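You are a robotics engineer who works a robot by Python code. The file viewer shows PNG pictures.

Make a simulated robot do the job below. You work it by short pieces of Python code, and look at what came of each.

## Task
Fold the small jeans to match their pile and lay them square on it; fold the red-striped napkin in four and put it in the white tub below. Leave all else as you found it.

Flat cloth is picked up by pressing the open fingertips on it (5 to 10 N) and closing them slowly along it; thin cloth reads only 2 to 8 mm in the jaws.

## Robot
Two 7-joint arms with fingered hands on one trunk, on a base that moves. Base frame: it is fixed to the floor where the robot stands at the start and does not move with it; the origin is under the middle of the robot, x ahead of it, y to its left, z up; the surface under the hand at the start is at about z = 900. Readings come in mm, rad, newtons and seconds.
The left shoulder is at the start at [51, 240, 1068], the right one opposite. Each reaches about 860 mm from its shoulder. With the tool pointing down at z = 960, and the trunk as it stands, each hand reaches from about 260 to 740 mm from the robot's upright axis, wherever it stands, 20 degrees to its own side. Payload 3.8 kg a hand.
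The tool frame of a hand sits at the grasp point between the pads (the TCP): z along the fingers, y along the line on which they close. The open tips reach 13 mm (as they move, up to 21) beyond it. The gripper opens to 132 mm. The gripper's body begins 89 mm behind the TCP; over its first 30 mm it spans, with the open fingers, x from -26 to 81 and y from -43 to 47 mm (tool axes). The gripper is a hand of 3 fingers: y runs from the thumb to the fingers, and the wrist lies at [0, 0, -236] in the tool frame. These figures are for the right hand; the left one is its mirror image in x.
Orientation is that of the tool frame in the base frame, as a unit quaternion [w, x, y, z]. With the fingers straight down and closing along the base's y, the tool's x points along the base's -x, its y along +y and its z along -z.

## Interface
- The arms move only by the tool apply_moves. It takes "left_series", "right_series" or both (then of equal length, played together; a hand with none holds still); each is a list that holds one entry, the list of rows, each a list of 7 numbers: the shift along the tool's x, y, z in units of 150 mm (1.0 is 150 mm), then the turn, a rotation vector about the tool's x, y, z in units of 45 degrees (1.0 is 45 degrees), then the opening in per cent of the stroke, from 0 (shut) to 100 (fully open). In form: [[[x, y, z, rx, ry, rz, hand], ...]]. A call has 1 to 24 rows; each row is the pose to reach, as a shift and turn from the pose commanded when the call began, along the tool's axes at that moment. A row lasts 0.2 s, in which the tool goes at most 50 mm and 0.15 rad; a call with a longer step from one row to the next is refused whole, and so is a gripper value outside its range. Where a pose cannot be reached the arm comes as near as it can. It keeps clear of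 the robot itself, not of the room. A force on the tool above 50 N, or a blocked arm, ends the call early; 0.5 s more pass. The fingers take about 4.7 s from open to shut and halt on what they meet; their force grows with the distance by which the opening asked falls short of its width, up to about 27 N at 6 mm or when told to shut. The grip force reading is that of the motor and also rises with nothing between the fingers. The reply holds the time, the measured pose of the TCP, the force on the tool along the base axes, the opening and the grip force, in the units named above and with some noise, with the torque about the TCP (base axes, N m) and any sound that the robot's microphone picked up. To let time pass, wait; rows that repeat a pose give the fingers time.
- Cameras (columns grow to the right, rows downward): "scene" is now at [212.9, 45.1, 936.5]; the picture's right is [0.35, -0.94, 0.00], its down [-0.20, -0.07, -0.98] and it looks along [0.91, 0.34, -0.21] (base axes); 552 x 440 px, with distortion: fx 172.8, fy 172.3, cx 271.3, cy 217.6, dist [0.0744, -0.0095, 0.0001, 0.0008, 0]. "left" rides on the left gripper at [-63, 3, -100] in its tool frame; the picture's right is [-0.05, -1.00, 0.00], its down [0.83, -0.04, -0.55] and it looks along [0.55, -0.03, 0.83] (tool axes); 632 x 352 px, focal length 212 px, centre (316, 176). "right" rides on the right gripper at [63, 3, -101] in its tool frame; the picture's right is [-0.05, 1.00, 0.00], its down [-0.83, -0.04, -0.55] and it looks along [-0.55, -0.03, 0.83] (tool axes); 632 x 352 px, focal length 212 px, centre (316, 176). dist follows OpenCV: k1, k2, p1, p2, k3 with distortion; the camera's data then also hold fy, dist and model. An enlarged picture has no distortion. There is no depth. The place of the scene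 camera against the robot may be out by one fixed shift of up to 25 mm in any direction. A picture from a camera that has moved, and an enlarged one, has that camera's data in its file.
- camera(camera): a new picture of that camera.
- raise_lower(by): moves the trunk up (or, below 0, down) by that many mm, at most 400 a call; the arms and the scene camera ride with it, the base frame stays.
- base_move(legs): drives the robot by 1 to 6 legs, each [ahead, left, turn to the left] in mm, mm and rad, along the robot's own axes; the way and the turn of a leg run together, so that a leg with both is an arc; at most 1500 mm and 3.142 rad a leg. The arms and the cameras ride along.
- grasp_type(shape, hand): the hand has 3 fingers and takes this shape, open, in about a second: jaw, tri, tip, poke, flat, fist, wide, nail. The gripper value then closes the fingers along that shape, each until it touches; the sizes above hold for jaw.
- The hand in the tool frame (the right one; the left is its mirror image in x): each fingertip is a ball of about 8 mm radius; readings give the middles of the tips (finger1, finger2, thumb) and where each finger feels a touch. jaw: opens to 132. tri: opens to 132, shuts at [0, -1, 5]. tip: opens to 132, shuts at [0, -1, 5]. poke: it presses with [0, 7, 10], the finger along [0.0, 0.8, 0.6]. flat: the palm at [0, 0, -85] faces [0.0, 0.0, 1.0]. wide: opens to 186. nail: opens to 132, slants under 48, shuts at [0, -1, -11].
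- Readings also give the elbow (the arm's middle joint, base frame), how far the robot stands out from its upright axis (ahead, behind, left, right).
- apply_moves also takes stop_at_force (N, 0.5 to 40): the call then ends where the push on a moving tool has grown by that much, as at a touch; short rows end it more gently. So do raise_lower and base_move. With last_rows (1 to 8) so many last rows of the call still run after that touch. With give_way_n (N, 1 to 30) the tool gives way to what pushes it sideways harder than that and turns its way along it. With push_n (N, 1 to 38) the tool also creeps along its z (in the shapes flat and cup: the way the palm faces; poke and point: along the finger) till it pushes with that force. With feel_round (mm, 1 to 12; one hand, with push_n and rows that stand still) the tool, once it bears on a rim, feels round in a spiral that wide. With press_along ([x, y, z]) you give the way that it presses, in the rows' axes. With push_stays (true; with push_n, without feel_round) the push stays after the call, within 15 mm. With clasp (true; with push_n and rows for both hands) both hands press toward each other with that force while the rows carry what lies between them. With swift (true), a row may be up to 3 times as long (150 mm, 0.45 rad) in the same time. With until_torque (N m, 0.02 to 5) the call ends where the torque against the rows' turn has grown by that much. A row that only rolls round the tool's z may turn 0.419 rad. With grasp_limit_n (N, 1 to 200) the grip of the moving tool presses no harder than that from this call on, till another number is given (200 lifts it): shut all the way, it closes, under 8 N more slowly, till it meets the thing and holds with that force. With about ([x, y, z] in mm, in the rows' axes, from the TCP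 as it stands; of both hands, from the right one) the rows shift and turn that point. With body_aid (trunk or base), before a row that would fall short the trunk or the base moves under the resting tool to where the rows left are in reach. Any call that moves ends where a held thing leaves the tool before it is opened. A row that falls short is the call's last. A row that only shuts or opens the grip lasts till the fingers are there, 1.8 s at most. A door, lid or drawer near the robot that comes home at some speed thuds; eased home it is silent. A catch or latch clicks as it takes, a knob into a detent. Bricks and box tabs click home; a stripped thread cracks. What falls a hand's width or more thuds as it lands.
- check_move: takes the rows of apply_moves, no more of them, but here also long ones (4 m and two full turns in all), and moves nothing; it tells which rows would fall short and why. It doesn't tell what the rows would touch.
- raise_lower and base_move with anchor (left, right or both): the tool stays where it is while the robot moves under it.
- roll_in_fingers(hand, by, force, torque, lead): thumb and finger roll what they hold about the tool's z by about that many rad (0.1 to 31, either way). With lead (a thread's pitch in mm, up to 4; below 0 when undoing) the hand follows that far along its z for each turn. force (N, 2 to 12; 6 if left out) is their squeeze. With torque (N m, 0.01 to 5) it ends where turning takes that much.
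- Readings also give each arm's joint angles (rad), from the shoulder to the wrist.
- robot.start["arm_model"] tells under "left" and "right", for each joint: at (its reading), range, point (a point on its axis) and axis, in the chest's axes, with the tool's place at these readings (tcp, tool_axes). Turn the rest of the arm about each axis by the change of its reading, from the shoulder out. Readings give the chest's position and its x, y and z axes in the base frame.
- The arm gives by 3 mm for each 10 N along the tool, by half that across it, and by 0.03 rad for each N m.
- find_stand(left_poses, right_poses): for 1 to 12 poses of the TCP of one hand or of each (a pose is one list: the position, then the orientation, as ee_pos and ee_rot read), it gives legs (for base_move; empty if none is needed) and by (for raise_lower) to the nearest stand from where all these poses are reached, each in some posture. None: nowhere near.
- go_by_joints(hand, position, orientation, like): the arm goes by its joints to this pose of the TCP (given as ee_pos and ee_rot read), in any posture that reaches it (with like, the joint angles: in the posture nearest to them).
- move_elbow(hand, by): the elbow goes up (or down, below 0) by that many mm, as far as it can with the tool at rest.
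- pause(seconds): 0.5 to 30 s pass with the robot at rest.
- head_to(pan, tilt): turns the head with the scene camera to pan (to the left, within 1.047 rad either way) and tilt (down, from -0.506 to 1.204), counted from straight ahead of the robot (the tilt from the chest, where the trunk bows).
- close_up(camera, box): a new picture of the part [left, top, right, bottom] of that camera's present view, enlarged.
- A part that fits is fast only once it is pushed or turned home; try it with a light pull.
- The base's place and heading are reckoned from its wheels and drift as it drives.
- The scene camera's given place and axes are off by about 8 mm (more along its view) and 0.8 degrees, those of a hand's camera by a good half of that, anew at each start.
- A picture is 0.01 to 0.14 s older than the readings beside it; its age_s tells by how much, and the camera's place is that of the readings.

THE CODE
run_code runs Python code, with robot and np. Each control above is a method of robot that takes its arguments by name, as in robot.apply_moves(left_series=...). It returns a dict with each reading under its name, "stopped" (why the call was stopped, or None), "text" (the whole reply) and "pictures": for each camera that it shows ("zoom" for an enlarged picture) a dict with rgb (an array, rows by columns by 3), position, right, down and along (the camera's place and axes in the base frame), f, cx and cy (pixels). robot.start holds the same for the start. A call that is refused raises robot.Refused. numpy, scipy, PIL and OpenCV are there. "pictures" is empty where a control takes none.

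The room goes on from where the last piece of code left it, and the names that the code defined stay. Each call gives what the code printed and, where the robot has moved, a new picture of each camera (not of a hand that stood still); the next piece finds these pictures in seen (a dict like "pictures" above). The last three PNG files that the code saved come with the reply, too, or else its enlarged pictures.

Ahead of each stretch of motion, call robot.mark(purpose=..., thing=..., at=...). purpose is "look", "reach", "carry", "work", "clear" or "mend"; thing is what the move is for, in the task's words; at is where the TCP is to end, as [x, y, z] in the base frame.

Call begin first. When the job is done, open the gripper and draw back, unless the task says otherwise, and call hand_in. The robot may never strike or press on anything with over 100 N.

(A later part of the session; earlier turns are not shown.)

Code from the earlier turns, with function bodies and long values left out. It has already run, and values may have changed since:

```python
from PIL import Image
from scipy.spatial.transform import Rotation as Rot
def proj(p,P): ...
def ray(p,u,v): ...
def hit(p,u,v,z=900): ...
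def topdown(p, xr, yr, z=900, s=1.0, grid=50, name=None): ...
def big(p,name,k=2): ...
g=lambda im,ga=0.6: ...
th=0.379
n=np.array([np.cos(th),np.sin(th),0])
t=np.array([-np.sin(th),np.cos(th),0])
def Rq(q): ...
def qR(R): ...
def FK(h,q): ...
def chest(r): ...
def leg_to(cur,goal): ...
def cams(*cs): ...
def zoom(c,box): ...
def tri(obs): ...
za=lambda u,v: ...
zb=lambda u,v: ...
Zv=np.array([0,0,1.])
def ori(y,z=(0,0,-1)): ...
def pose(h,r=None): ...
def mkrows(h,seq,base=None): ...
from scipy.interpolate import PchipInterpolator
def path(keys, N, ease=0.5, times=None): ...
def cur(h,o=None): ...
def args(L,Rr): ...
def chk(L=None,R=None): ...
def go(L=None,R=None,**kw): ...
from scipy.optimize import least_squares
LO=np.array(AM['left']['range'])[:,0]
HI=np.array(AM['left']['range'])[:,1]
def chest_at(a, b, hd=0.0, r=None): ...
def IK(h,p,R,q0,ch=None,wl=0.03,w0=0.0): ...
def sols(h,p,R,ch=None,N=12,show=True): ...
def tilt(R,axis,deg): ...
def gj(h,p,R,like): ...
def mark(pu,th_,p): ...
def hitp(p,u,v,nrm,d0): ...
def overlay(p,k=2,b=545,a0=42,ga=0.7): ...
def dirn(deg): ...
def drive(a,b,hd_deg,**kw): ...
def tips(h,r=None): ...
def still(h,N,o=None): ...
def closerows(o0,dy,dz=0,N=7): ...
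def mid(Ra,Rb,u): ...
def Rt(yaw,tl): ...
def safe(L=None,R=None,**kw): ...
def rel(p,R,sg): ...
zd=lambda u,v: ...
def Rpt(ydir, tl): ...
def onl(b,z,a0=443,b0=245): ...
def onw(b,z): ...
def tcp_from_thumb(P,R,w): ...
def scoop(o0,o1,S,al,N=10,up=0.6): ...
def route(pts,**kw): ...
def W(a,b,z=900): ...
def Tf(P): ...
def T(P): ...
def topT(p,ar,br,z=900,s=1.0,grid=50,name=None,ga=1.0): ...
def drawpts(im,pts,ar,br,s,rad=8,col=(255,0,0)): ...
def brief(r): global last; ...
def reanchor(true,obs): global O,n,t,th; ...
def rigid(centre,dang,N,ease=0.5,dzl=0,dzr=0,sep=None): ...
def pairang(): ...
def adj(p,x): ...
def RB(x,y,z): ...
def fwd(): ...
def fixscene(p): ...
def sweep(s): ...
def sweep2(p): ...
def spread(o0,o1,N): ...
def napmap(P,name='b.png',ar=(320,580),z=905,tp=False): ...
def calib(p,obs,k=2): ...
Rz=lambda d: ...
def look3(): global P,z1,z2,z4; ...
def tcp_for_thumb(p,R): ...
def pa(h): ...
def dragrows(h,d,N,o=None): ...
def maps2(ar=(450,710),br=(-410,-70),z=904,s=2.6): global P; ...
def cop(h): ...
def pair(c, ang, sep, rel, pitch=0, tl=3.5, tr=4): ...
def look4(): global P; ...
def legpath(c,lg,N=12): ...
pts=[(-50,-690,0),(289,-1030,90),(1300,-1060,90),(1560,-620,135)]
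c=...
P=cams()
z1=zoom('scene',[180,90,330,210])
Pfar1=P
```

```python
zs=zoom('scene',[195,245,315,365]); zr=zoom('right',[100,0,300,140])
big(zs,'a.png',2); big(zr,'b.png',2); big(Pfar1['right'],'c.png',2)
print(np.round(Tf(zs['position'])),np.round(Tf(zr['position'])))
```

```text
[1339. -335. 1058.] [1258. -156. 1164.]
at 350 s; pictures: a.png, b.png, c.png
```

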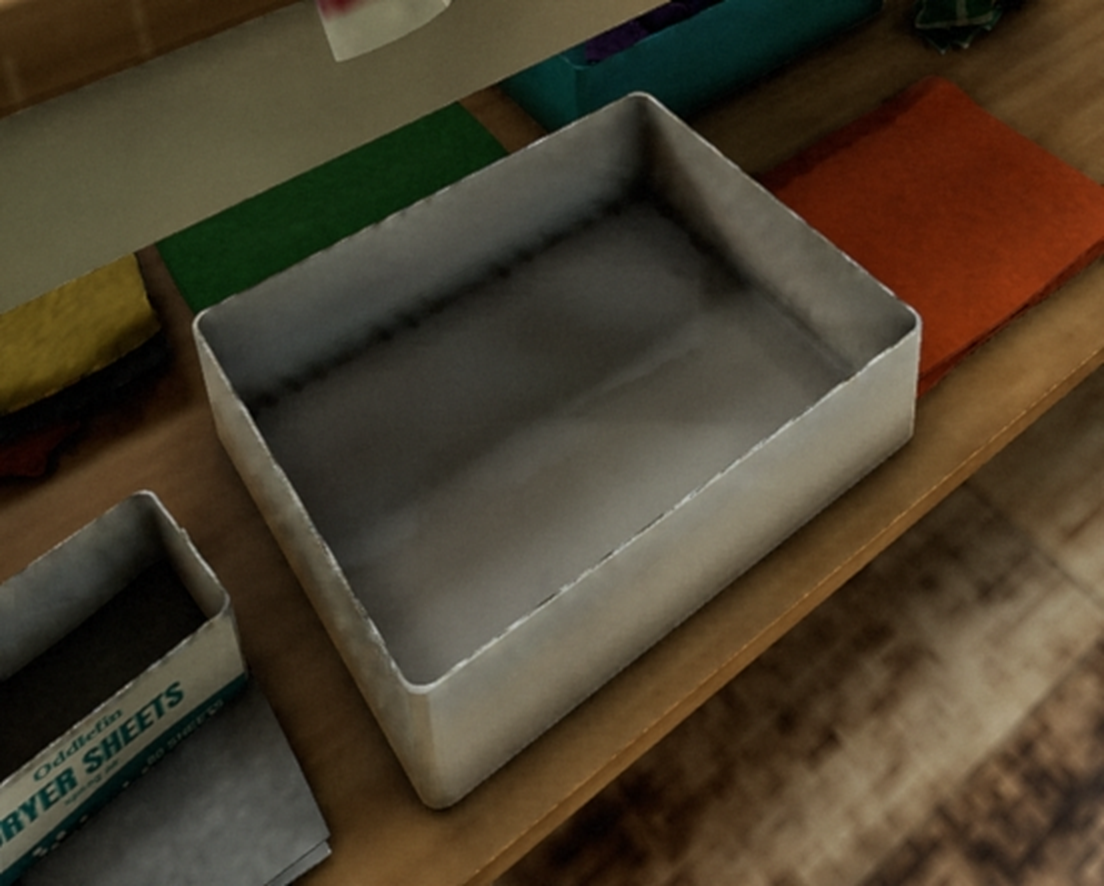

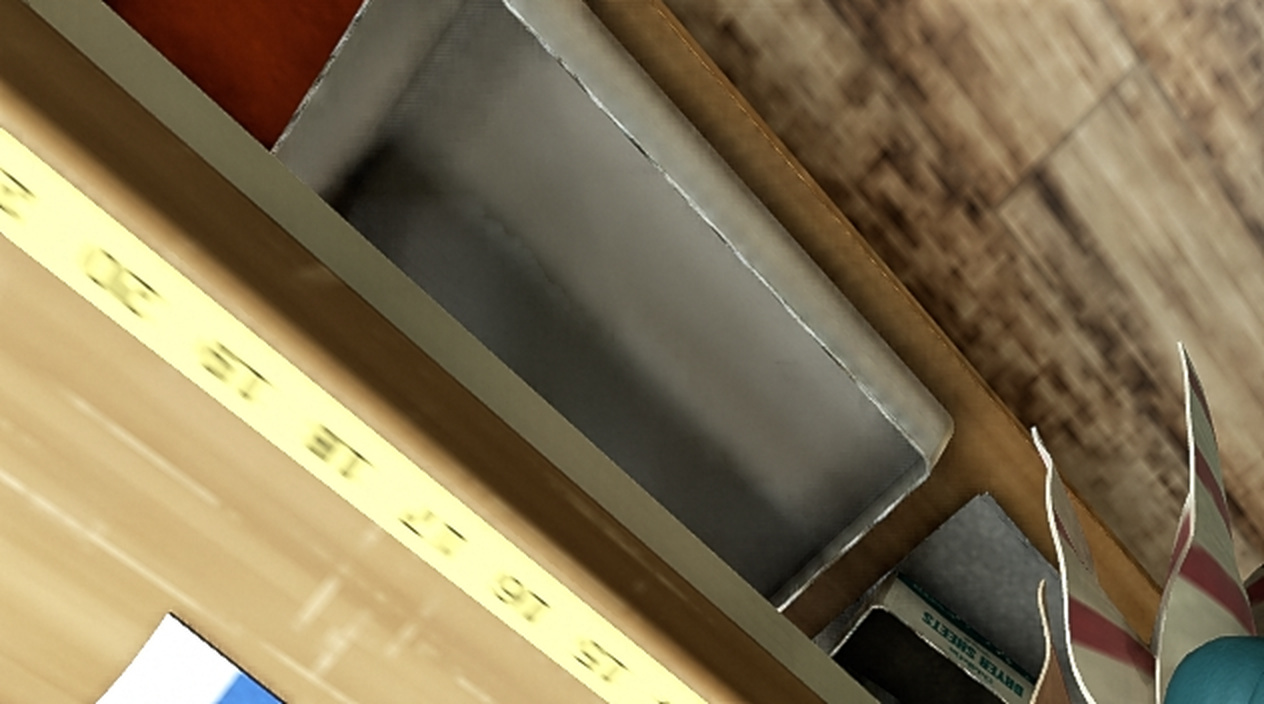

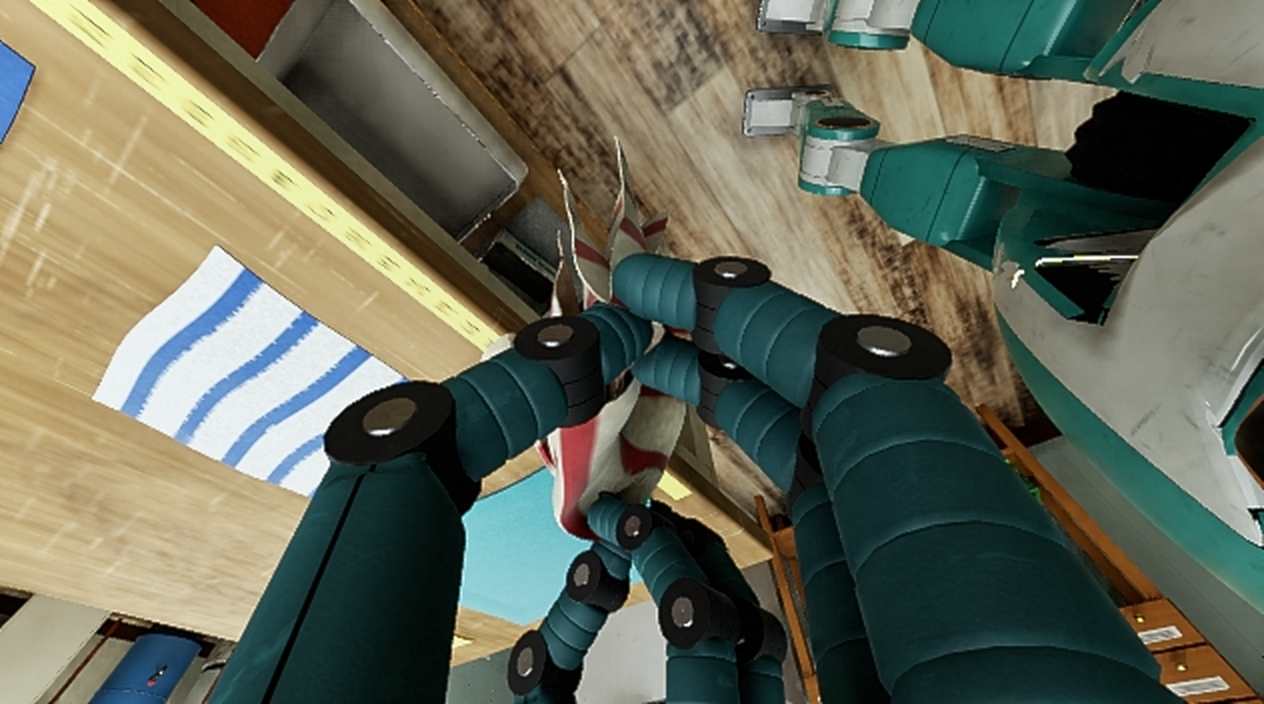

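```python
h2=lambda p,u,v,z: np.round(Tf(hit(p,u/2,v/2,z)))
def t2(obs): 
    X,e=tri([(p,u/2,v/2) for p,u,v in obs]); return np.round(Tf(X)),e
print('rim near-left',t2([(zs,415,692),(zr,930,467)]))
print('foot near-left',t2([(zs,438,808),(zr,953,425)]))
print('grey corner',t2([(zs,330,840),(zr,983,493)]))
print('box corner',t2([(zs,228,605),(zr,878,606)]))
R0_=Pfar1['right']; L0_=Pfar1['left']; S0_=Pfar1['scene']
print('blue corners right cam',h2(R0_,217,246,901),h2(R0_,93,399,901),' left cam',np.round(Tf(hit(L0_,480,75,901))),np.round(Tf(hit(L0_,428,217,901))),' scene',h2(S0_,361,441,901),h2(S0_,330,388,901))
print('table edge right cam',h2(zr,0,88,899),h2(zr,745,700,899),'left cam',np.round(Tf(hit(L0_,404,0,899))),np.round(Tf(hit(L0_,338,340,899))),'scene',h2(S0_,0,620,899),h2(S0_,845,323,899))
for z in (380,400,420,440):
    print(z,[h2(zs,u,v,z)[:2].tolist() for u,v in[(415,695),(922,317),(640,90),(192,320)]],[h2(zr,u,v,z)[:2].tolist() for u,v in[(930,467),(507,0),(272,152),(362,0)]])
for z in (280,300,320,340):
    print(z,'foot',[h2(zs,u,v,z)[:2].tolist() for u,v in[(438,810),(913,436)]],'floor',[h2(zs,u,v,z)[:2].tolist() for u,v in[(648,192),(245,412)]],'shelf edge',[h2(zs,u,v,z)[:2].tolist() for u,v in[(470,882),(1104,345)]],[h2(zr,u,v,z)[:2].tolist() for u,v in[(650,0),(1030,430)]])
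for z in (750,770,790):
    print(z,'apron',[h2(zs,u,v,z)[:2].tolist() for u,v in[(0,312),(660,5)]],[h2(zr,u,v,z)[:2].tolist() for u,v in[(102,0),(880,700)]])
```

```text
rim near-left (array([ 998., -215.,  473.]), [4.6, 4.6])
foot near-left (array([ 999., -213.,  387.]), [5.1, 5.1])
grey corner (array([ 984., -257.,  393.]), [5.2, 5.2])
box corner (array([ 887., -260.,  439.]), [7.1, 7.1])
blue corners right cam [975. -85. 901.] [743. -79. 901.]  left cam [ 984. -314.  901.] [955. -86. 901.]  scene [ 983. -286.  901.] [ 779. -279.  901.]
table edge right cam [1067.  -17.  899.] [1070. -192.  899.] left cam [1084. -373.  899.] [1030.  628.  899.] scene [1081. -461.  899.] [1026.  963.  899.]
380 [[951.0, -194.0], [941.0, 173.0], [646.0, 166.0], [657.0, -198.0]] [[958.0, -226.0], [961.0, 97.0], [784.0, 145.0], [897.0, 146.0]]
400 [[962.0, -198.0], [953.0, 158.0], [666.0, 151.0], [677.0, -202.0]] [[966.0, -224.0], [969.0, 90.0], [796.0, 137.0], [906.0, 138.0]]
420 [[973.0, -202.0], [964.0, 143.0], [687.0, 136.0], [697.0, -206.0]] [[974.0, -222.0], [976.0, 84.0], [808.0, 129.0], [916.0, 131.0]]
440 [[985.0, -207.0], [976.0, 128.0], [707.0, 121.0], [717.0, -210.0]] [[981.0, -220.0], [984.0, 77.0], [820.0, 122.0], [925.0, 123.0]]
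280 foot [[952.0, -191.0], [948.0, 169.0]] floor [[654.0, 167.0], [656.0, -177.0]] shelf edge [[990.0, -194.0], [980.0, 333.0]] [[995.0, 74.0], [1003.0, -263.0]]
300 foot [[962.0, -195.0], [958.0, 156.0]] floor [[672.0, 154.0], [674.0, -181.0]] shelf edge [[999.0, -197.0], [989.0, 316.0]] [[1001.0, 68.0], [1009.0, -261.0]]
320 foot [[972.0, -198.0], [968.0, 143.0]] floor [[689.0, 141.0], [692.0, -185.0]] shelf edge [[1008.0, -201.0], [998.0, 298.0]] [[1007.0, 63.0], [1015.0, -258.0]]
340 foot [[982.0, -202.0], [978.0, 130.0]] floor [[707.0, 128.0], [709.0, -190.0]] shelf edge [[1017.0, -205.0], [1007.0, 281.0]] [[1013.0, 58.0], [1021.0, -256.0]]
750 apron [[992.0, -316.0], [987.0, -70.0]] [[1007.0, 50.0], [1010.0, -247.0]]
770 apron [[1015.0, -318.0], [1010.0, -87.0]] [[1019.0, 40.0], [1022.0, -243.0]]
790 apron [[1037.0, -319.0], [1033.0, -105.0]] [[1031.0, 30.0], [1034.0, -239.0]]
at 350 s; pictures: none, as the robot has not moved
```

```python
print('counter foot',[np.round(Tf(hit(L0_,u,v,0))) for u,v in[(100,12),(140,90),(172,165)]],[np.round(Tf(hit(L0_,u,v,100))) for u,v in[(100,12),(140,90),(172,165)]])
def pq(k): return [float(x) for x in k[0]]+qR(k[1])
for ps in ([(870,350,15),(750,470,35),(930,600,55)],[(870,380,15),(750,490,35)]):
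    K=[pair(W(a_,-35,z),270,100,15,pitch=pt,tl=5.5,tr=4.5) for a_,z,pt in ps]
    print(np.round(K[0][0][1][:,2]@np.c_[n,t,Zv],2))
    r_=robot.find_stand(left_poses=[pq(k[0]) for k in K],right_poses=[pq(k[1]) for k in K]); print(r_['text'])
    if r_.get('legs') is not None:
        c=list(last['robot x, y, heading'])
        for lg in r_['legs']:
            e=legpath(c,lg,1)[-1]; print(e); G=W(e[0],e[1],0); c=[G[0],G[1],th+np.radians(e[2])]
print(np.round(LO,2),np.round(HI,2))
c,C=chest(last); print(Tf(c),np.round(C,3))
for h in('left','right'):
    q=np.array(last[h+'_joint angles']); print(h,np.round(FK(h,q)[2]).tolist())
print({k:robot.start[k] for k in robot.start if 'chest' in k or 'trunk' in k or 'stands' in k})
```

```text
counter foot [array([2210., -306.,    0.]), array([2183.,   36.,    0.]), array([2190.,  545.,    0.])] [array([2119., -311.,  100.]), array([2.094e+03, 2.000e+00, 1.000e+02]), array([2100.,  467.,  100.])]
[-0.26  0.1  -0.96]
legs: [[225.0, 0.0, 0.0]]
by: -400.0
(np.float64(1344.0), np.float64(-342.0), 142)
[-0.26  0.1  -0.96]
legs: [[225.0, 0.0, 0.0]]
by: -400.0
(np.float64(1344.0), np.float64(-342.0), 142)
[-1.15 -0.4  -2.57  0.03 -2.86 -2.01 -3.  ] [2.97 2.57 2.57 2.51 2.86 2.01 3.  ]
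[1535.83088952 -486.12171639 1182.4       ] [[-0.967 -0.221 -0.126]
 [ 0.219 -0.975  0.029]
 [-0.129  0.001  0.992]]
left [[20.0, 174.0, 0.0], [40.0, 236.0, 23.0], [117.0, 287.0, 51.0], [311.0, 381.0, 125.0], [359.0, 296.0, 147.0], [405.0, 101.0, 174.0], [412.0, 96.0, 119.0]]
right [[20.0, -174.0, 0.0], [37.0, -233.0, 31.0], [106.0, -263.0, 92.0], [282.0, -306.0, 229.0], [337.0, -223.0, 224.0], [406.0, -39.0, 175.0], [412.0, -35.0, 120.0]]
{'trunk travel left (down, up)': [-364.0, 118.0], 'stands out': [440.0, 280.0, 630.0, 350.0], 'chest position': [43.9, -0.0, 1062.7], 'chest axes': [[0.884, 0.0, -0.4676], [0.0, 1.0, 0.0], [0.4676, 0.0, 0.884]]}
at 350 s; pictures: scene
```

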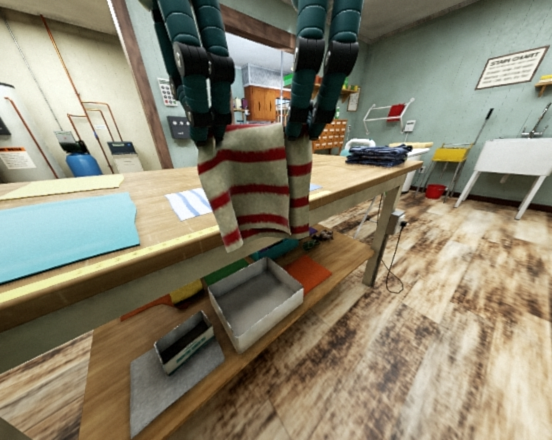

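```python
r=drive(1620,-35,180)
Pfar2=cams(); zs2=zoom('scene',[190,250,370,400])
b=Tf(np.r_[last['robot x, y, heading'][:2],0])
if not r['stopped'] and abs(b[0]-1620)<40 and Tf(pose('right')[0])[0]>1180:
    r=robot.raise_lower(by=-400); brief(r)
P=cams(); Pfar3=P
big(zs2,'a.png',2); big(P['right'],'b.png',2); big(P['left'],'c.png',2)
print(last['left_fingertips'],last['right_fingertips'],last['chest position'],last['chest axes'],Tf(P['scene']['position']))
```

```text
t=354.5 stopped=None base T[1624.  -39.] hd=-180.0 trunk=[-480.0, 1.0] out=[460.0, 280.0, 440.0, 380.0]
 left: T[1216.4 -117.8 1067.6] F[-0.1, 0.2, -0.2] w=0.0 gf=26.8 q=[1.73, 0.932, -1.176, 1.864, -1.312, 1.581, 1.99]
 right: T[1217.8  -18.4 1067.8] F[0.0, -0.1, -0.6] w=1.2 gf=26.7 q=[2.189, 0.796, -1.74, 1.759, -1.002, 1.211, 1.187]
t=360.2 stopped=None base T[1624.  -39.] hd=-180.0 trunk=[-80.0, 401.0] out=[530.0, 300.0, 440.0, 400.0]
 left: T[1216.2 -118.   668.7] F[-0.1, 0.3, -0.5] w=0.0 gf=27.0 q=[2.192, 1.012, -0.775, 2.292, -1.246, 1.864, 2.494]
 right: T[1217.6  -18.6  669.1] F[-0.2, -0.1, -0.4] w=1.2 gf=27.2 q=[2.464, 0.935, -1.107, 2.187, -1.232, 1.648, 1.796]
[[-11.9, 8.3, 4.8], [12.1, 0.0, 1.7], [0.3, -2.0, 2.1]] [[11.6, 2.2, 2.2], [-12.4, 5.8, 4.3], [-0.5, -3.2, 1.3]] [1359.3, 605.8, 777.3] [[-0.6326, -0.2982, -0.7147], [0.4264, -0.9046, 0.0], [-0.6465, -0.3047, 0.6994]] [1407.24917725  -38.55857753  616.8       ]
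at 360 s; pictures: scene, right, left, a.png, b.png, c.png
```

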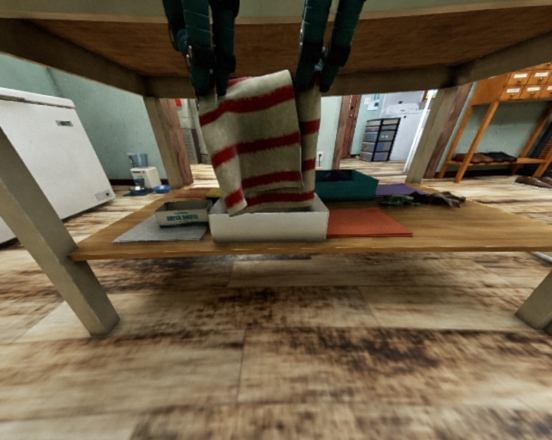

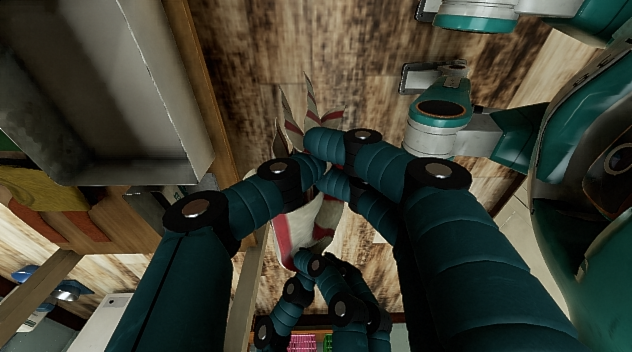

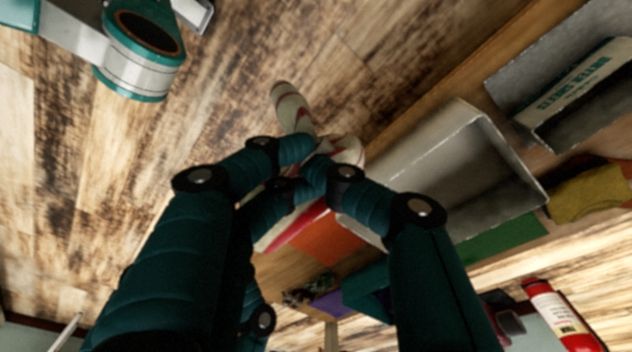

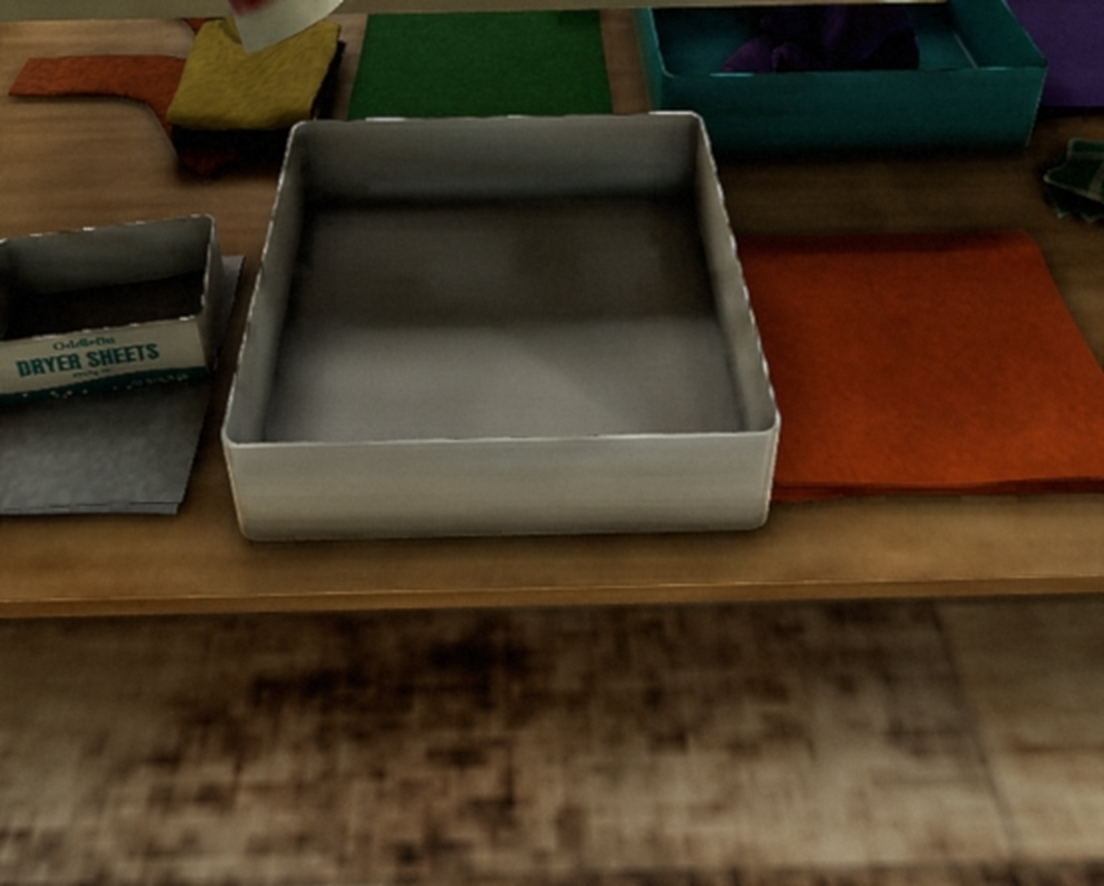

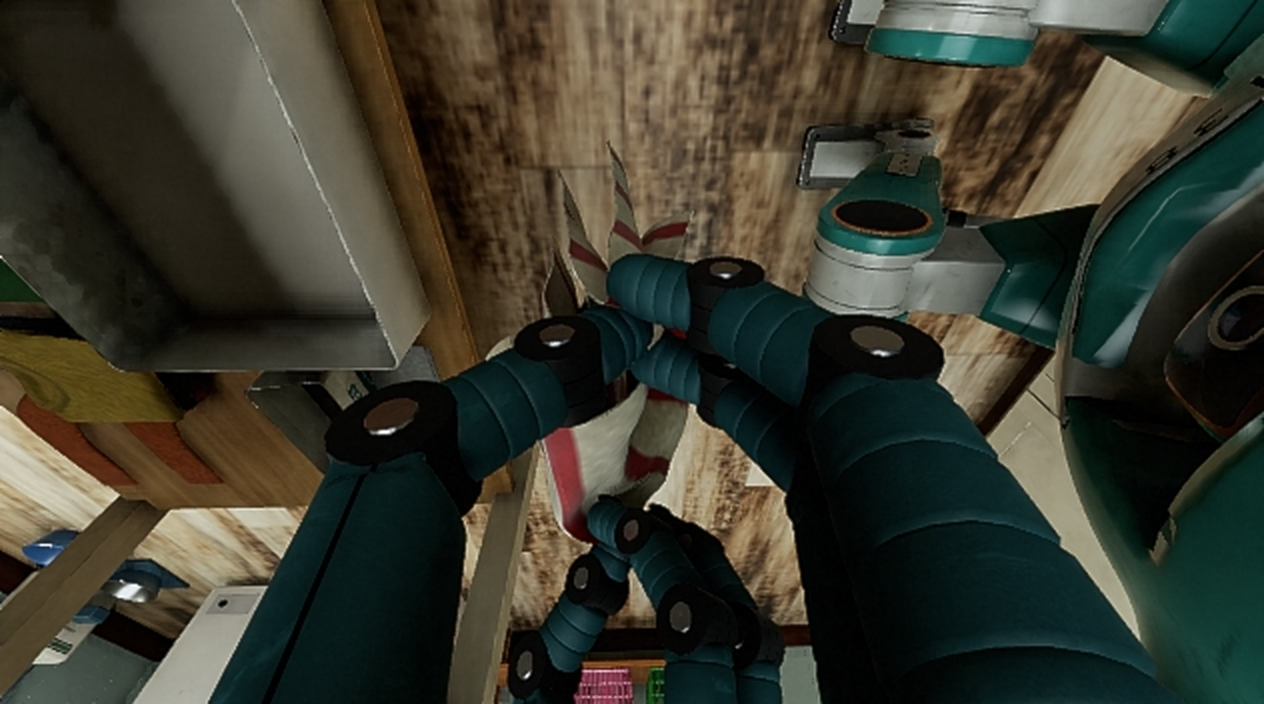

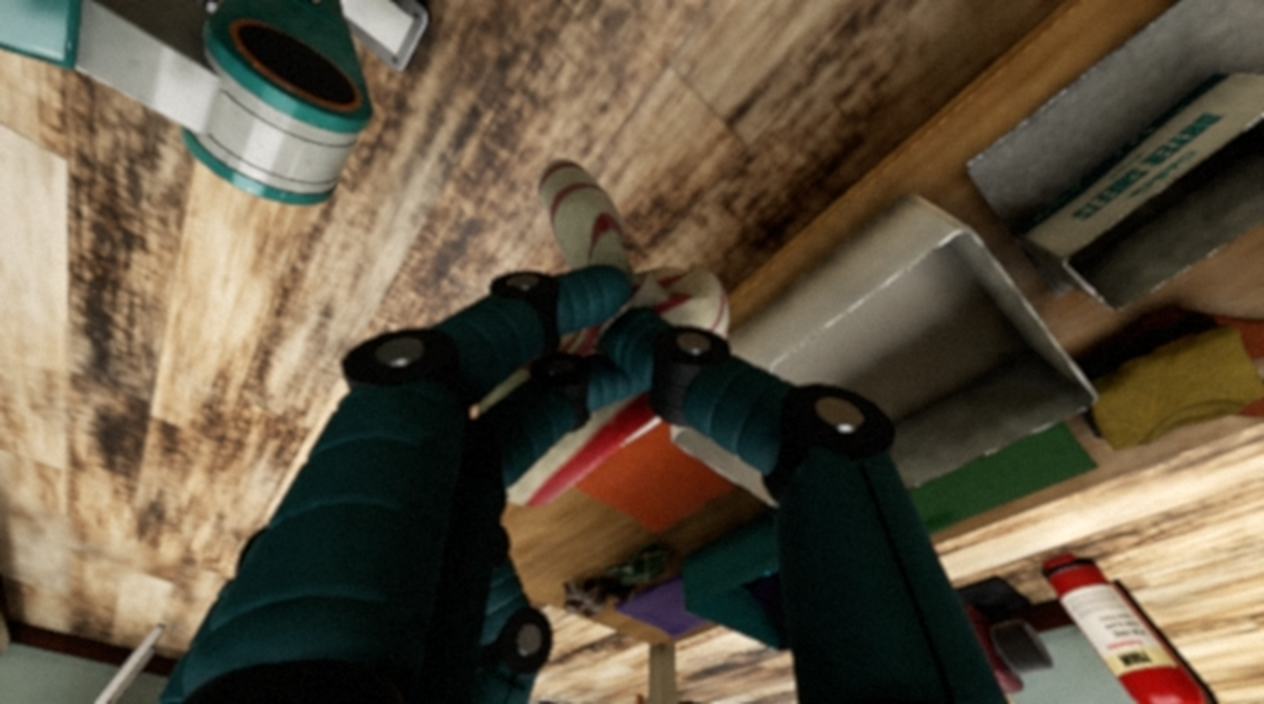

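```python
R3=Pfar3['right']; L3=Pfar3['left']; S3=Pfar3['scene']
zs3=zoom('scene',[185,50,345,250]); Image.fromarray(g(zs3['rgb'],0.65)).resize((1104,886),Image.LANCZOS).save('a.png')
zr3=zoom('right',[220,55,400,280]); Image.fromarray(g(zr3['rgb'],0.6)).resize((1264,704),Image.LANCZOS).save('b.png')
zl3=zoom('left',[240,60,400,260]); Image.fromarray(g(zl3['rgb'],0.6)).resize((1264,704),Image.LANCZOS).save('c.png')
print('rim NL',t2([(R3,396,369),(L3,966,229)]),t2([(R3,396,369),(L3,966,229),(zs2,226,443)]))
print('foot NL',t2([(R3,430,317),(L3,918,196)]),t2([(R3,430,317),(L3,918,196),(zs2,243,540)]))
print('rim FL',t2([(R3,117,371),(L3,1097,402)]),t2([(R3,117,371),(L3,1097,402),(zs2,295,122)]))
print('rim NR',t2([(L3,672,432),(zs2,779,428)]))
print('scene hi/lo',[t2([(zs2,*a_),(S3,b_[0]*2,b_[1]*2)]) for a_,b_ in[((226,443),(209,213)),((779,428),(329,211)),((243,540),(212,242)),((768,527),(325,241))]])
```

```text
rim NL (array([ 980., -241.,  420.]), [6.4, 6.4]) (array([ 988., -222.,  438.]), [5.4, 18.4, 20.8])
foot NL (array([ 976., -242.,  323.]), [2.0, 2.0]) (array([ 987., -222.,  347.]), [4.1, 17.2, 20.8])
rim FL (array([ 678., -248.,  410.]), [8.1, 8.1]) (array([ 691., -234.,  419.]), [9.2, 15.6, 18.7])
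rim NR (array([925., 148., 359.]), [10.2, 10.2])
scene hi/lo [(array([ 966., -211.,  418.]), [2.6, 2.6]), (array([952., 128., 418.]), [4.3, 4.3]), (array([ 970., -212.,  325.]), [5.4, 5.4]), (array([950., 131., 315.]), [5.1, 5.1])]
at 361 s; pictures: a.png, b.png, c.png
```

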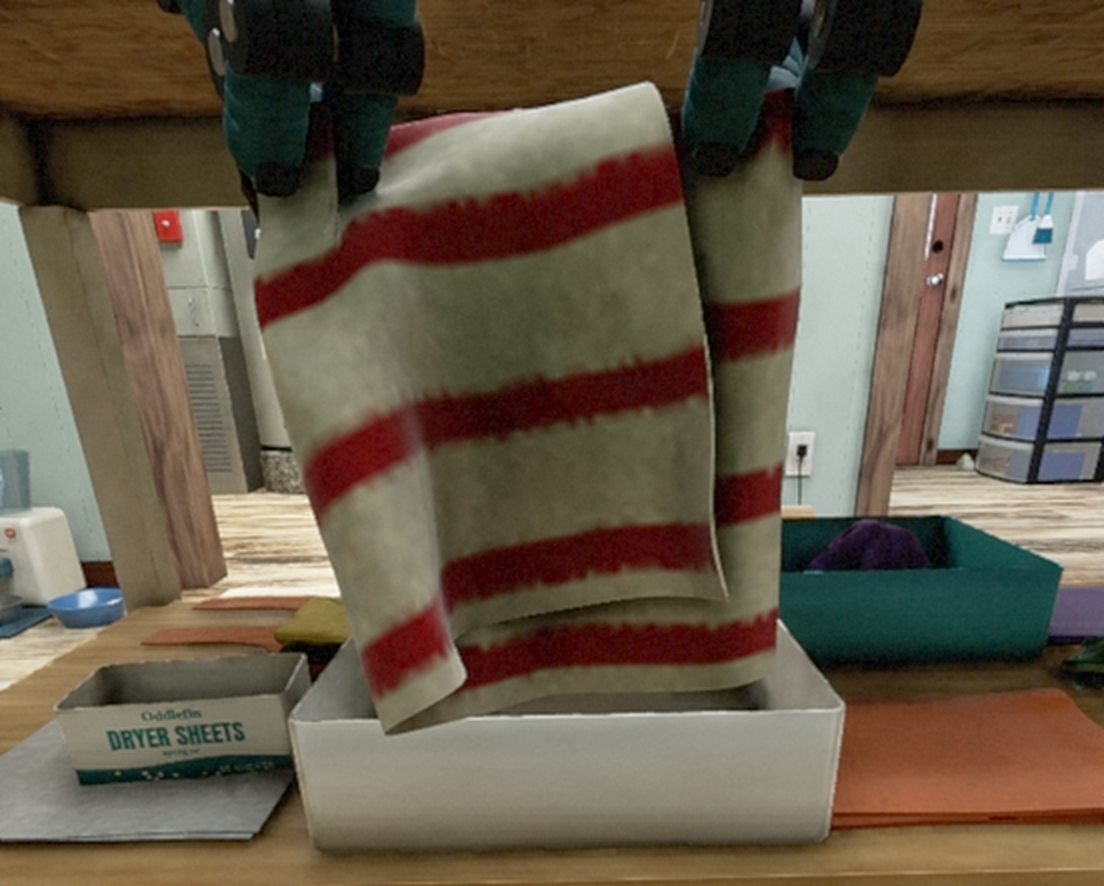

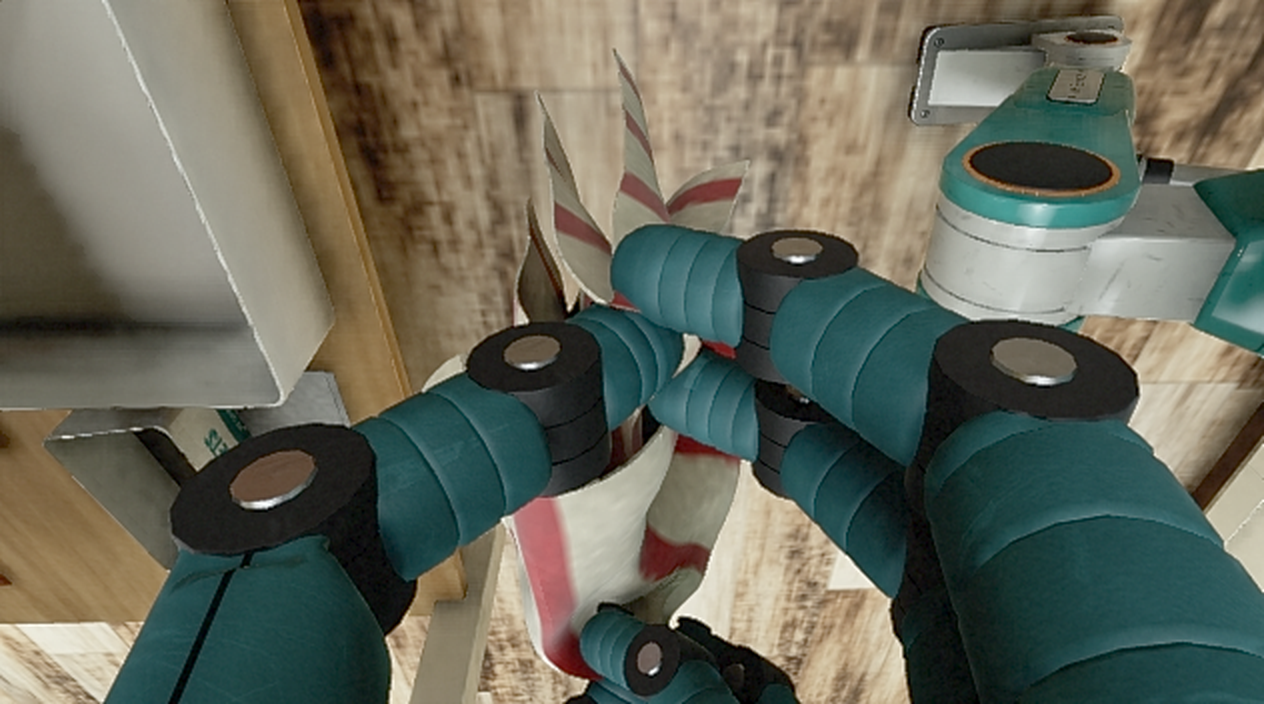

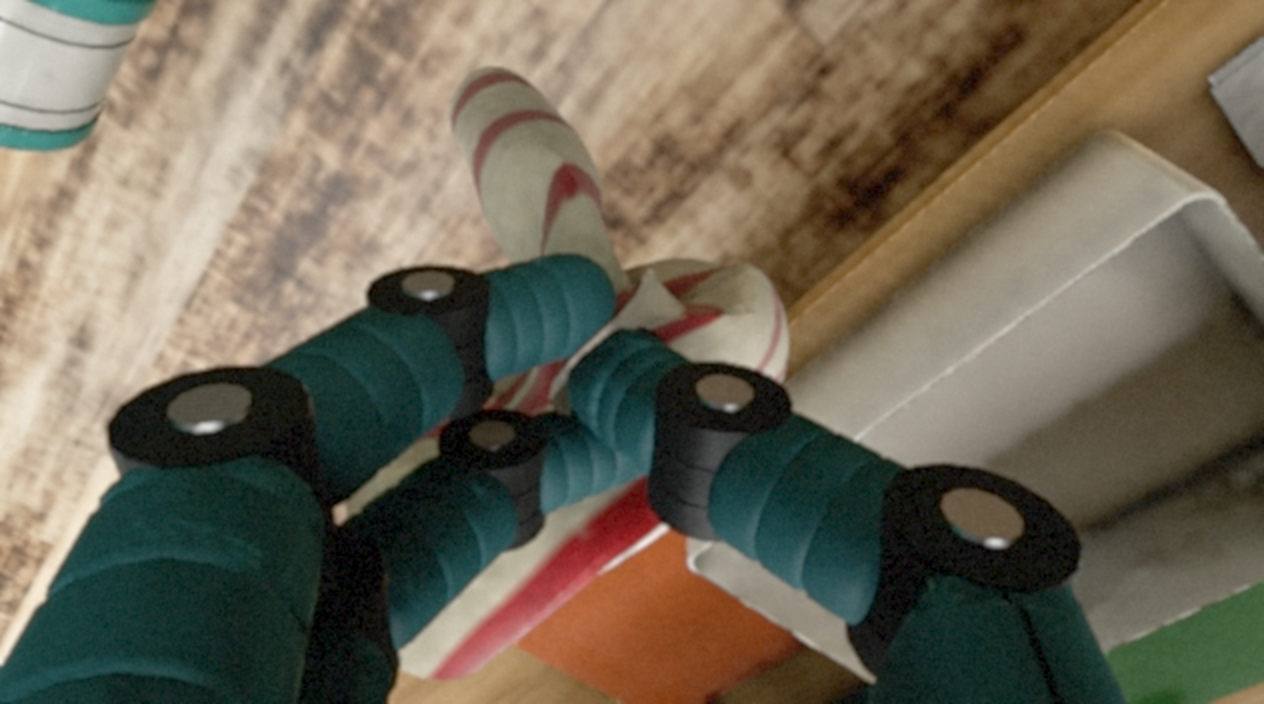

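```python
for z in (410,420,430):
    print(z,'R',[h2(R3,u,v,z)[:2].tolist() for u,v in[(396,369),(117,371),(236,0)]],'L',[h2(L3,u,v,z)[:2].tolist() for u,v in[(966,229),(1097,402),(672,432),(910,487)]],'S',[h2(zs2,u,v,z)[:2].tolist() for u,v in[(226,443),(779,428),(698,112),(295,122)]])
print('apron bottom from low scene', [np.round(Tf(hitp(S3,u,v,W(1020,0,0),n))) for u,v in[(100,20),(276,17),(450,17)]] if 'hitp' in globals() else '')
c,C=chest(last)
for h in('left','right'):
    q=np.array(last[h+'_joint angles']); print(h,np.round([Tf(x) for x in c+FK(h,q)[2]@C.T]).tolist(), np.round(Tf(np.array(last[h+'_elbow']))))
def clear_(pts):
    # least gap between the arm's centre line and the table top / apron
    seg=np.vstack([np.linspace(pts[i],pts[i+1],8) for i in range(len(pts)-1)]); X=np.array([Tf(x) for x in seg])
    d1=np.hypot(np.maximum(X[:,0]-1025,0),np.maximum(770-X[:,2],0)); d2=np.hypot(np.maximum(X[:,0]-1075,0),np.maximum(np.maximum(855-X[:,2],X[:,2]-900),0))
    return min(d1.min(),d2.min())
def IKe(h,p,R,q0,ch,ez):
    c,C=ch; pc=C.T@(p-c); Rc=C.T@R; m_=(LO+HI)/2; hf=(HI-LO)/2
    def f(q):
        pp,RR_,pts,_=FK(h,q)
        return np.r_[(pp-pc),Rot.from_matrix(RR_@Rc.T).as_rotvec()*300,0.05*((c+C@pts[3])[2]-ez),0.3*((q-m_)/hf)**3]
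    s=least_squares(f,np.clip(q0,LO+1e-3,HI-1e-3),bounds=(LO,HI),max_nfev=80); pp,RR_,pts,_=FK(h,s.x)
    return s.x,np.linalg.norm(pp-pc),c+pts@C.T
for nb in (1400,1440):
    ch=chest_at(nb,-50,np.pi)
    for a_,z,pt in [(900,572,60),(735,470,40),(800,400,30),(880,350,18)]:
        K=pair(W(a_,-50,z),270,100,15,pitch=pt,tl=5.5,tr=4.5)
        for ez in (800,720):
            s=f'{nb} {a_} {z} {pt} ez{ez}'
            for h,k in zip(('left','right'),K):
                q,e,pts=IKe(h,k[0],k[1],np.array(last[h+'_joint angles']),ch,ez)
                s+=f' | {h[0]} e{e:.0f} elb{np.round(Tf(pts[3]))} gap{clear_(np.vstack([pts,k[0]])):.0f} q{np.round(q,1)}'
            print(s)
```

```text
410 R [[965.0, -253.0], [664.0, -254.0], [969.0, 58.0]] L [[980.0, -241.0], [694.0, -246.0], [978.0, 105.0], [685.0, -39.0]] S [[959.0, -211.0], [948.0, 134.0], [661.0, 129.0], [675.0, -219.0]]
420 R [[972.0, -244.0], [680.0, -245.0], [976.0, 58.0]] L [[988.0, -239.0], [710.0, -244.0], [986.0, 97.0], [701.0, -43.0]] S [[966.0, -208.0], [955.0, 131.0], [672.0, 126.0], [686.0, -216.0]]
430 R [[979.0, -236.0], [695.0, -236.0], [983.0, 58.0]] L [[995.0, -237.0], [726.0, -242.0], [994.0, 89.0], [718.0, -47.0]] S [[973.0, -206.0], [962.0, 128.0], [683.0, 123.0], [697.0, -213.0]]
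apron bottom from low scene [array([  33., -962., 1127.]), array([  22.,  -21., 1163.]), array([  11.,  908., 1139.])]
left [[1496.0, -212.0, 763.0], [1463.0, -271.0, 773.0], [1379.0, -320.0, 772.0], [1170.0, -409.0, 784.0], [1166.0, -320.0, 829.0], [1215.0, -139.0, 904.0], [1215.0, -134.0, 849.0]] [1170. -410.  784.]
right [[1495.0, 136.0, 763.0], [1461.0, 194.0, 778.0], [1373.0, 231.0, 796.0], [1159.0, 290.0, 846.0], [1158.0, 193.0, 871.0], [1214.0, 1.0, 904.0], [1215.0, -3.0, 849.0]] [1160.  289.  846.]
1400 900 572 60 ez800 | l e16 elb[ 938. -246.  896.] gap0 q[ 2.8  0.5 -2.2  2.5 -2.5  1.7  3. ] | r e11 elb[973.  88. 943.] gap0 q[ 3.   0.4 -2.3  2.5 -2.4  1.6  2.9]
1400 900 572 60 ez720 | l e16 elb[ 938. -246.  895.] gap0 q[ 2.8  0.5 -2.2  2.5 -2.5  1.7  3. ] | r e11 elb[973.  88. 943.] gap0 q[ 3.   0.4 -2.3  2.5 -2.4  1.6  2.9]
1400 735 470 40 ez800 | l e0 elb[ 930. -378.  800.] gap0 q[ 2.4  0.9 -1.9  1.9 -2.4  1.1  2.2] | r e0 elb[927. 274. 800.] gap0 q[ 2.4  0.9 -1.9  1.9 -2.4  1.1  1.9]
1400 735 470 40 ez720 | l e0 elb[ 944. -408.  720.] gap35 q[ 2.1  0.9 -1.5  1.9 -2.5  1.2  1.9] | r e0 elb[941. 304. 720.] gap35 q[ 2.1  0.9 -1.5  1.9 -2.5  1.3  1.6]
1400 800 400 30 ez800 | l e0 elb[ 922. -348.  800.] gap0 q[ 2.4  0.8 -2.1  1.9 -2.4  0.9  2.4] | r e0 elb[920. 245. 800.] gap0 q[ 2.4  0.8 -2.1  1.9 -2.4  1.   2. ]
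1400 800 400 30 ez720 | l e0 elb[ 940. -397.  720.] gap34 q[ 2.1  0.9 -1.7  2.  -2.4  1.2  2.1] | r e0 elb[937. 294. 720.] gap33 q[ 2.1  0.9 -1.7  2.  -2.4  1.2  1.8]
1400 880 350 18 ez800 | l e0 elb[ 917. -315.  800.] gap0 q[ 2.5  0.7 -2.3  2.  -2.3  0.8  2.5] | r e0 elb[915. 211. 800.] gap0 q[ 2.5  0.7 -2.3  2.  -2.3  0.8  2.2]
1400 880 350 18 ez720 | l e0 elb[ 935. -383.  720.] gap33 q[ 2.1  0.9 -1.8  2.  -2.3  1.1  2.2] | r e0 elb[932. 279. 720.] gap33 q[ 2.1  0.9 -1.8  2.  -2.3  1.1  1.9]
1440 900 572 60 ez800 | l e0 elb[ 966. -364.  800.] gap0 q[ 2.4  0.9 -1.8  2.5 -2.8  1.8  2.5] | r e0 elb[963. 258. 800.] gap0 q[ 2.4  0.8 -1.8  2.5 -2.7  1.8  2.2]
1440 900 572 60 ez720 | l e0 elb[ 976. -390.  731.] gap33 q[ 2.1  0.9 -1.6  2.5 -2.9  1.9  2.2] | r e0 elb[974. 286. 722.] gap39 q[ 2.1  0.9 -1.5  2.5 -2.9  1.9  1.9]
1440 735 470 40 ez800 | l e0 elb[ 967. -368.  800.] gap0 q[ 2.4  0.9 -1.9  1.8 -2.4  1.   2.1] | r e0 elb[965. 266. 800.] gap0 q[ 2.4  0.9 -1.9  1.8 -2.4  1.   1.8]
1440 735 470 40 ez720 | l e0 elb[ 981. -398.  720.] gap43 q[ 2.1  0.9 -1.5  1.8 -2.5  1.2  1.8] | r e0 elb[977. 295. 720.] gap41 q[ 2.1  0.9 -1.5  1.8 -2.5  1.2  1.5]
1440 800 400 30 ez800 | l e0 elb[ 962. -344.  800.] gap0 q[ 2.4  0.8 -2.1  1.8 -2.3  0.8  2.3] | r e0 elb[959. 241. 800.] gap0 q[ 2.4  0.8 -2.1  1.8 -2.3  0.9  1.9]
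1440 800 400 30 ez720 | l e0 elb[ 978. -391.  720.] gap41 q[ 2.1  0.9 -1.7  1.8 -2.4  1.1  2. ] | r e0 elb[975. 288. 720.] gap40 q[ 2.1  0.9 -1.7  1.8 -2.4  1.1  1.6]
1440 880 350 18 ez800 | l e0 elb[ 958. -318.  800.] gap0 q[ 2.5  0.7 -2.3  1.9 -2.2  0.7  2.4] | r e0 elb[956. 215. 800.] gap0 q[ 2.5  0.7 -2.2  1.9 -2.2  0.7  2. ]
1440 880 350 18 ez720 | l e0 elb[ 975. -383.  720.] gap40 q[ 2.1  0.9 -1.8  1.9 -2.2  1.   2.1] | r e0 elb[972. 279. 720.] gap39 q[ 2.1  0.9 -1.8  1.9 -2.2  1.   1.7]
at 361 s; pictures: none, as the robot has not moved
```

```python
print('apron',[np.round(Tf(hitp(S3,u,v,n,W(1020,0,0)@n))) for u,v in[(100,20),(276,17),(450,17)]])
r=robot.raise_lower(by=-78); brief(r)
c,C=chest(last)
def arms():
    c,C=chest(last)
    for h in('left','right'):
        q=np.array(last[h+'_joint angles']); pts=c+FK(h,q)[2]@C.T
        print(h,'shoulder',np.round(Tf(pts[1])),'elbow',np.round(Tf(pts[3])),'wrist',np.round(Tf(pts[5])),'gap',round(clear_(np.vstack([pts,pose(h)[0]]))))
arms()
def ppath(keys,N,times=None,ease=0.5):
    # keys: (n,t,z,sep,rel,pitch)
    K=np.array(keys,float); times=np.arange(len(K)) if times is None else np.array(times,float); times=times/times[-1]
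    u=np.arange(1,N+1)/N; u=np.clip((1-ease)*u+ease*(3*u*u-2*u**3),0,1); X=PchipInterpolator(times,K)(u)
    A=[pair(W(*x[:3]),270,x[3],x[4],pitch=x[5],tl=5.5,tr=4.5) for x in X]
    return [a_[0] for a_ in A],[a_[1] for a_ in A]
cc=Tf((pose('left')[0]+pose('right')[0])/2); print(cc)
L,R_=ppath([(*cc,99.5,35,0),(1090,-68,580,99.5,35,38),(925,-68,572,99.5,30,48),(850,-68,505,99.5,22,42),(750,-68,472,99.5,15,36),(905,-68,355,99.5,30,8)],24,times=[0,3,6,8,10,14],ease=0)
chk(L,R_)
```

```text
apron [array([1020., -299.,  761.]), array([1020.,  -34.,  770.]), array([1020.,  224.,  762.])]
t=362.2 stopped=None base T[1624.  -39.] hd=-180.0 trunk=[-2.0, 479.0] out=[560.0, 290.0, 430.0, 380.0]
 left: T[1216.4 -117.8  590.3] F[-0.1, 0.2, -0.3] w=0.0 gf=27.0 q=[2.182, 0.988, -0.747, 2.358, -1.255, 1.878, 2.569]
 right: T[1218.2  -19.   590.2] F[0.0, 0.1, -0.3] w=1.2 gf=27.6 q=[2.32, 0.826, -0.918, 2.244, -1.306, 1.819, 1.927]
left shoulder [1446. -272.  705.] elbow [1151. -404.  702.] wrist [1215. -139.  826.] gap 128
right shoulder [1444.  195.  708.] elbow [1129.  266.  724.] wrist [ 1.216e+03 -1.000e+00  8.260e+02] gap 112
[1217.26426472  -68.4163321   590.25      ]
every row is in reach
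left fingertips at the last pose, as now bent (base frame): [[857.0, 277.0, 350.0], [834.0, 284.0, 357.0], [843.0, 275.0, 356.0]]
right fingertips at the last pose, as now bent (base frame): [[799.0, 378.0, 351.0], [814.0, 358.0, 350.0], [800.0, 365.0, 354.0]]
at 362 s; pictures: scene, right, left
```

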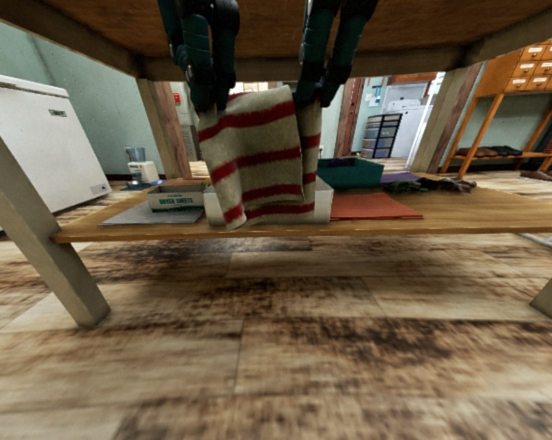

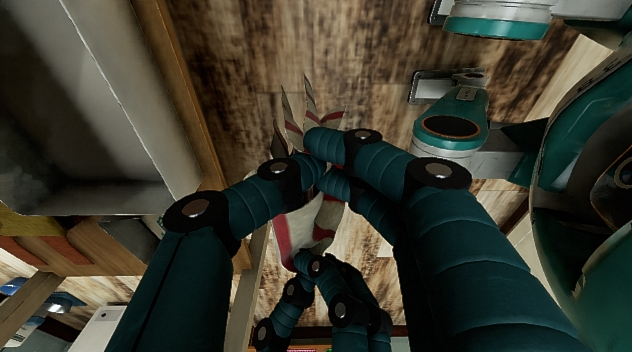

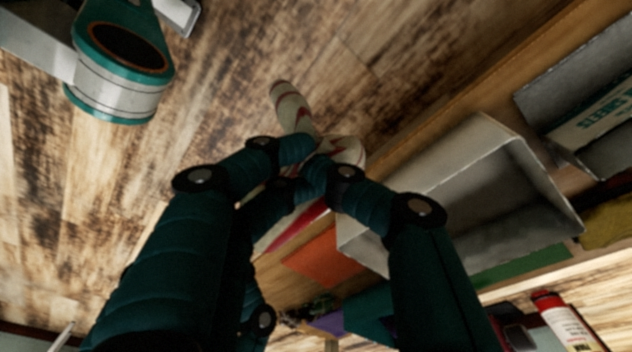

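```python
L,R_=ppath([(*cc,99.5,35,0),(1110,-68,582,99.5,35,36),(945,-68,574,99.5,25,52),(870,-68,520,100,8,46),(820,-68,492,100.5,0,38)],19,times=[0,6,11.5,15,18],ease=0.3)
mark('carry','red-striped napkin',W(900,-20,355))
r=safe(L,R_); arms(); print(last['left_fingertips'],last['right_fingertips'])
def look5(box=(215,150,335,260)):
    global P,zA,zB,zC
    P=cams()
    zA=zoom('scene',list(box)); Image.fromarray(g(zA['rgb'],0.6)).resize((1104,886),Image.LANCZOS).save('a.png')
    Image.fromarray(g(P['right']['rgb'],0.6)).resize((1264,704),Image.LANCZOS).save('b.png')
    Image.fromarray(g(P['left']['rgb'],0.6)).resize((1264,704),Image.LANCZOS).save('c.png')
look5((215,130,335,240))
```

```text
NOT MOVED left hand would fall short: row 5, 6 (row 5: joint 4, 6 at its end (1 is at the shoulder); short by 15.0 mm and 0.087 rad; another posture of the arm reaches the last pose; with body_aid the robot looks for a place from which the rows are in reach)
left fingertips at the last pose, as now bent (base frame): [[775.0, 232.0, 484.0], [762.0, 251.0, 494.0], [766.0, 240.0, 495.0]]
right fingertips at the last pose, as now bent (base frame): [[720.0, 342.0, 488.0], [734.0, 322.0, 485.0], [723.0, 330.0, 492.0]]
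left shoulder [1446. -272.  705.] elbow [1151. -404.  702.] wrist [1215. -139.  826.] gap 128
right shoulder [1444.  195.  708.] elbow [1129.  266.  724.] wrist [ 1.216e+03 -1.000e+00  8.260e+02] gap 112
[[-11.9, 8.3, 4.8], [12.1, 0.0, 1.7], [0.3, -2.0, 2.1]] [[11.6, 2.2, 2.2], [-12.4, 5.8, 4.3], [-0.5, -3.2, 1.3]]
at 362 s; pictures: scene, a.png, b.png, c.png
```

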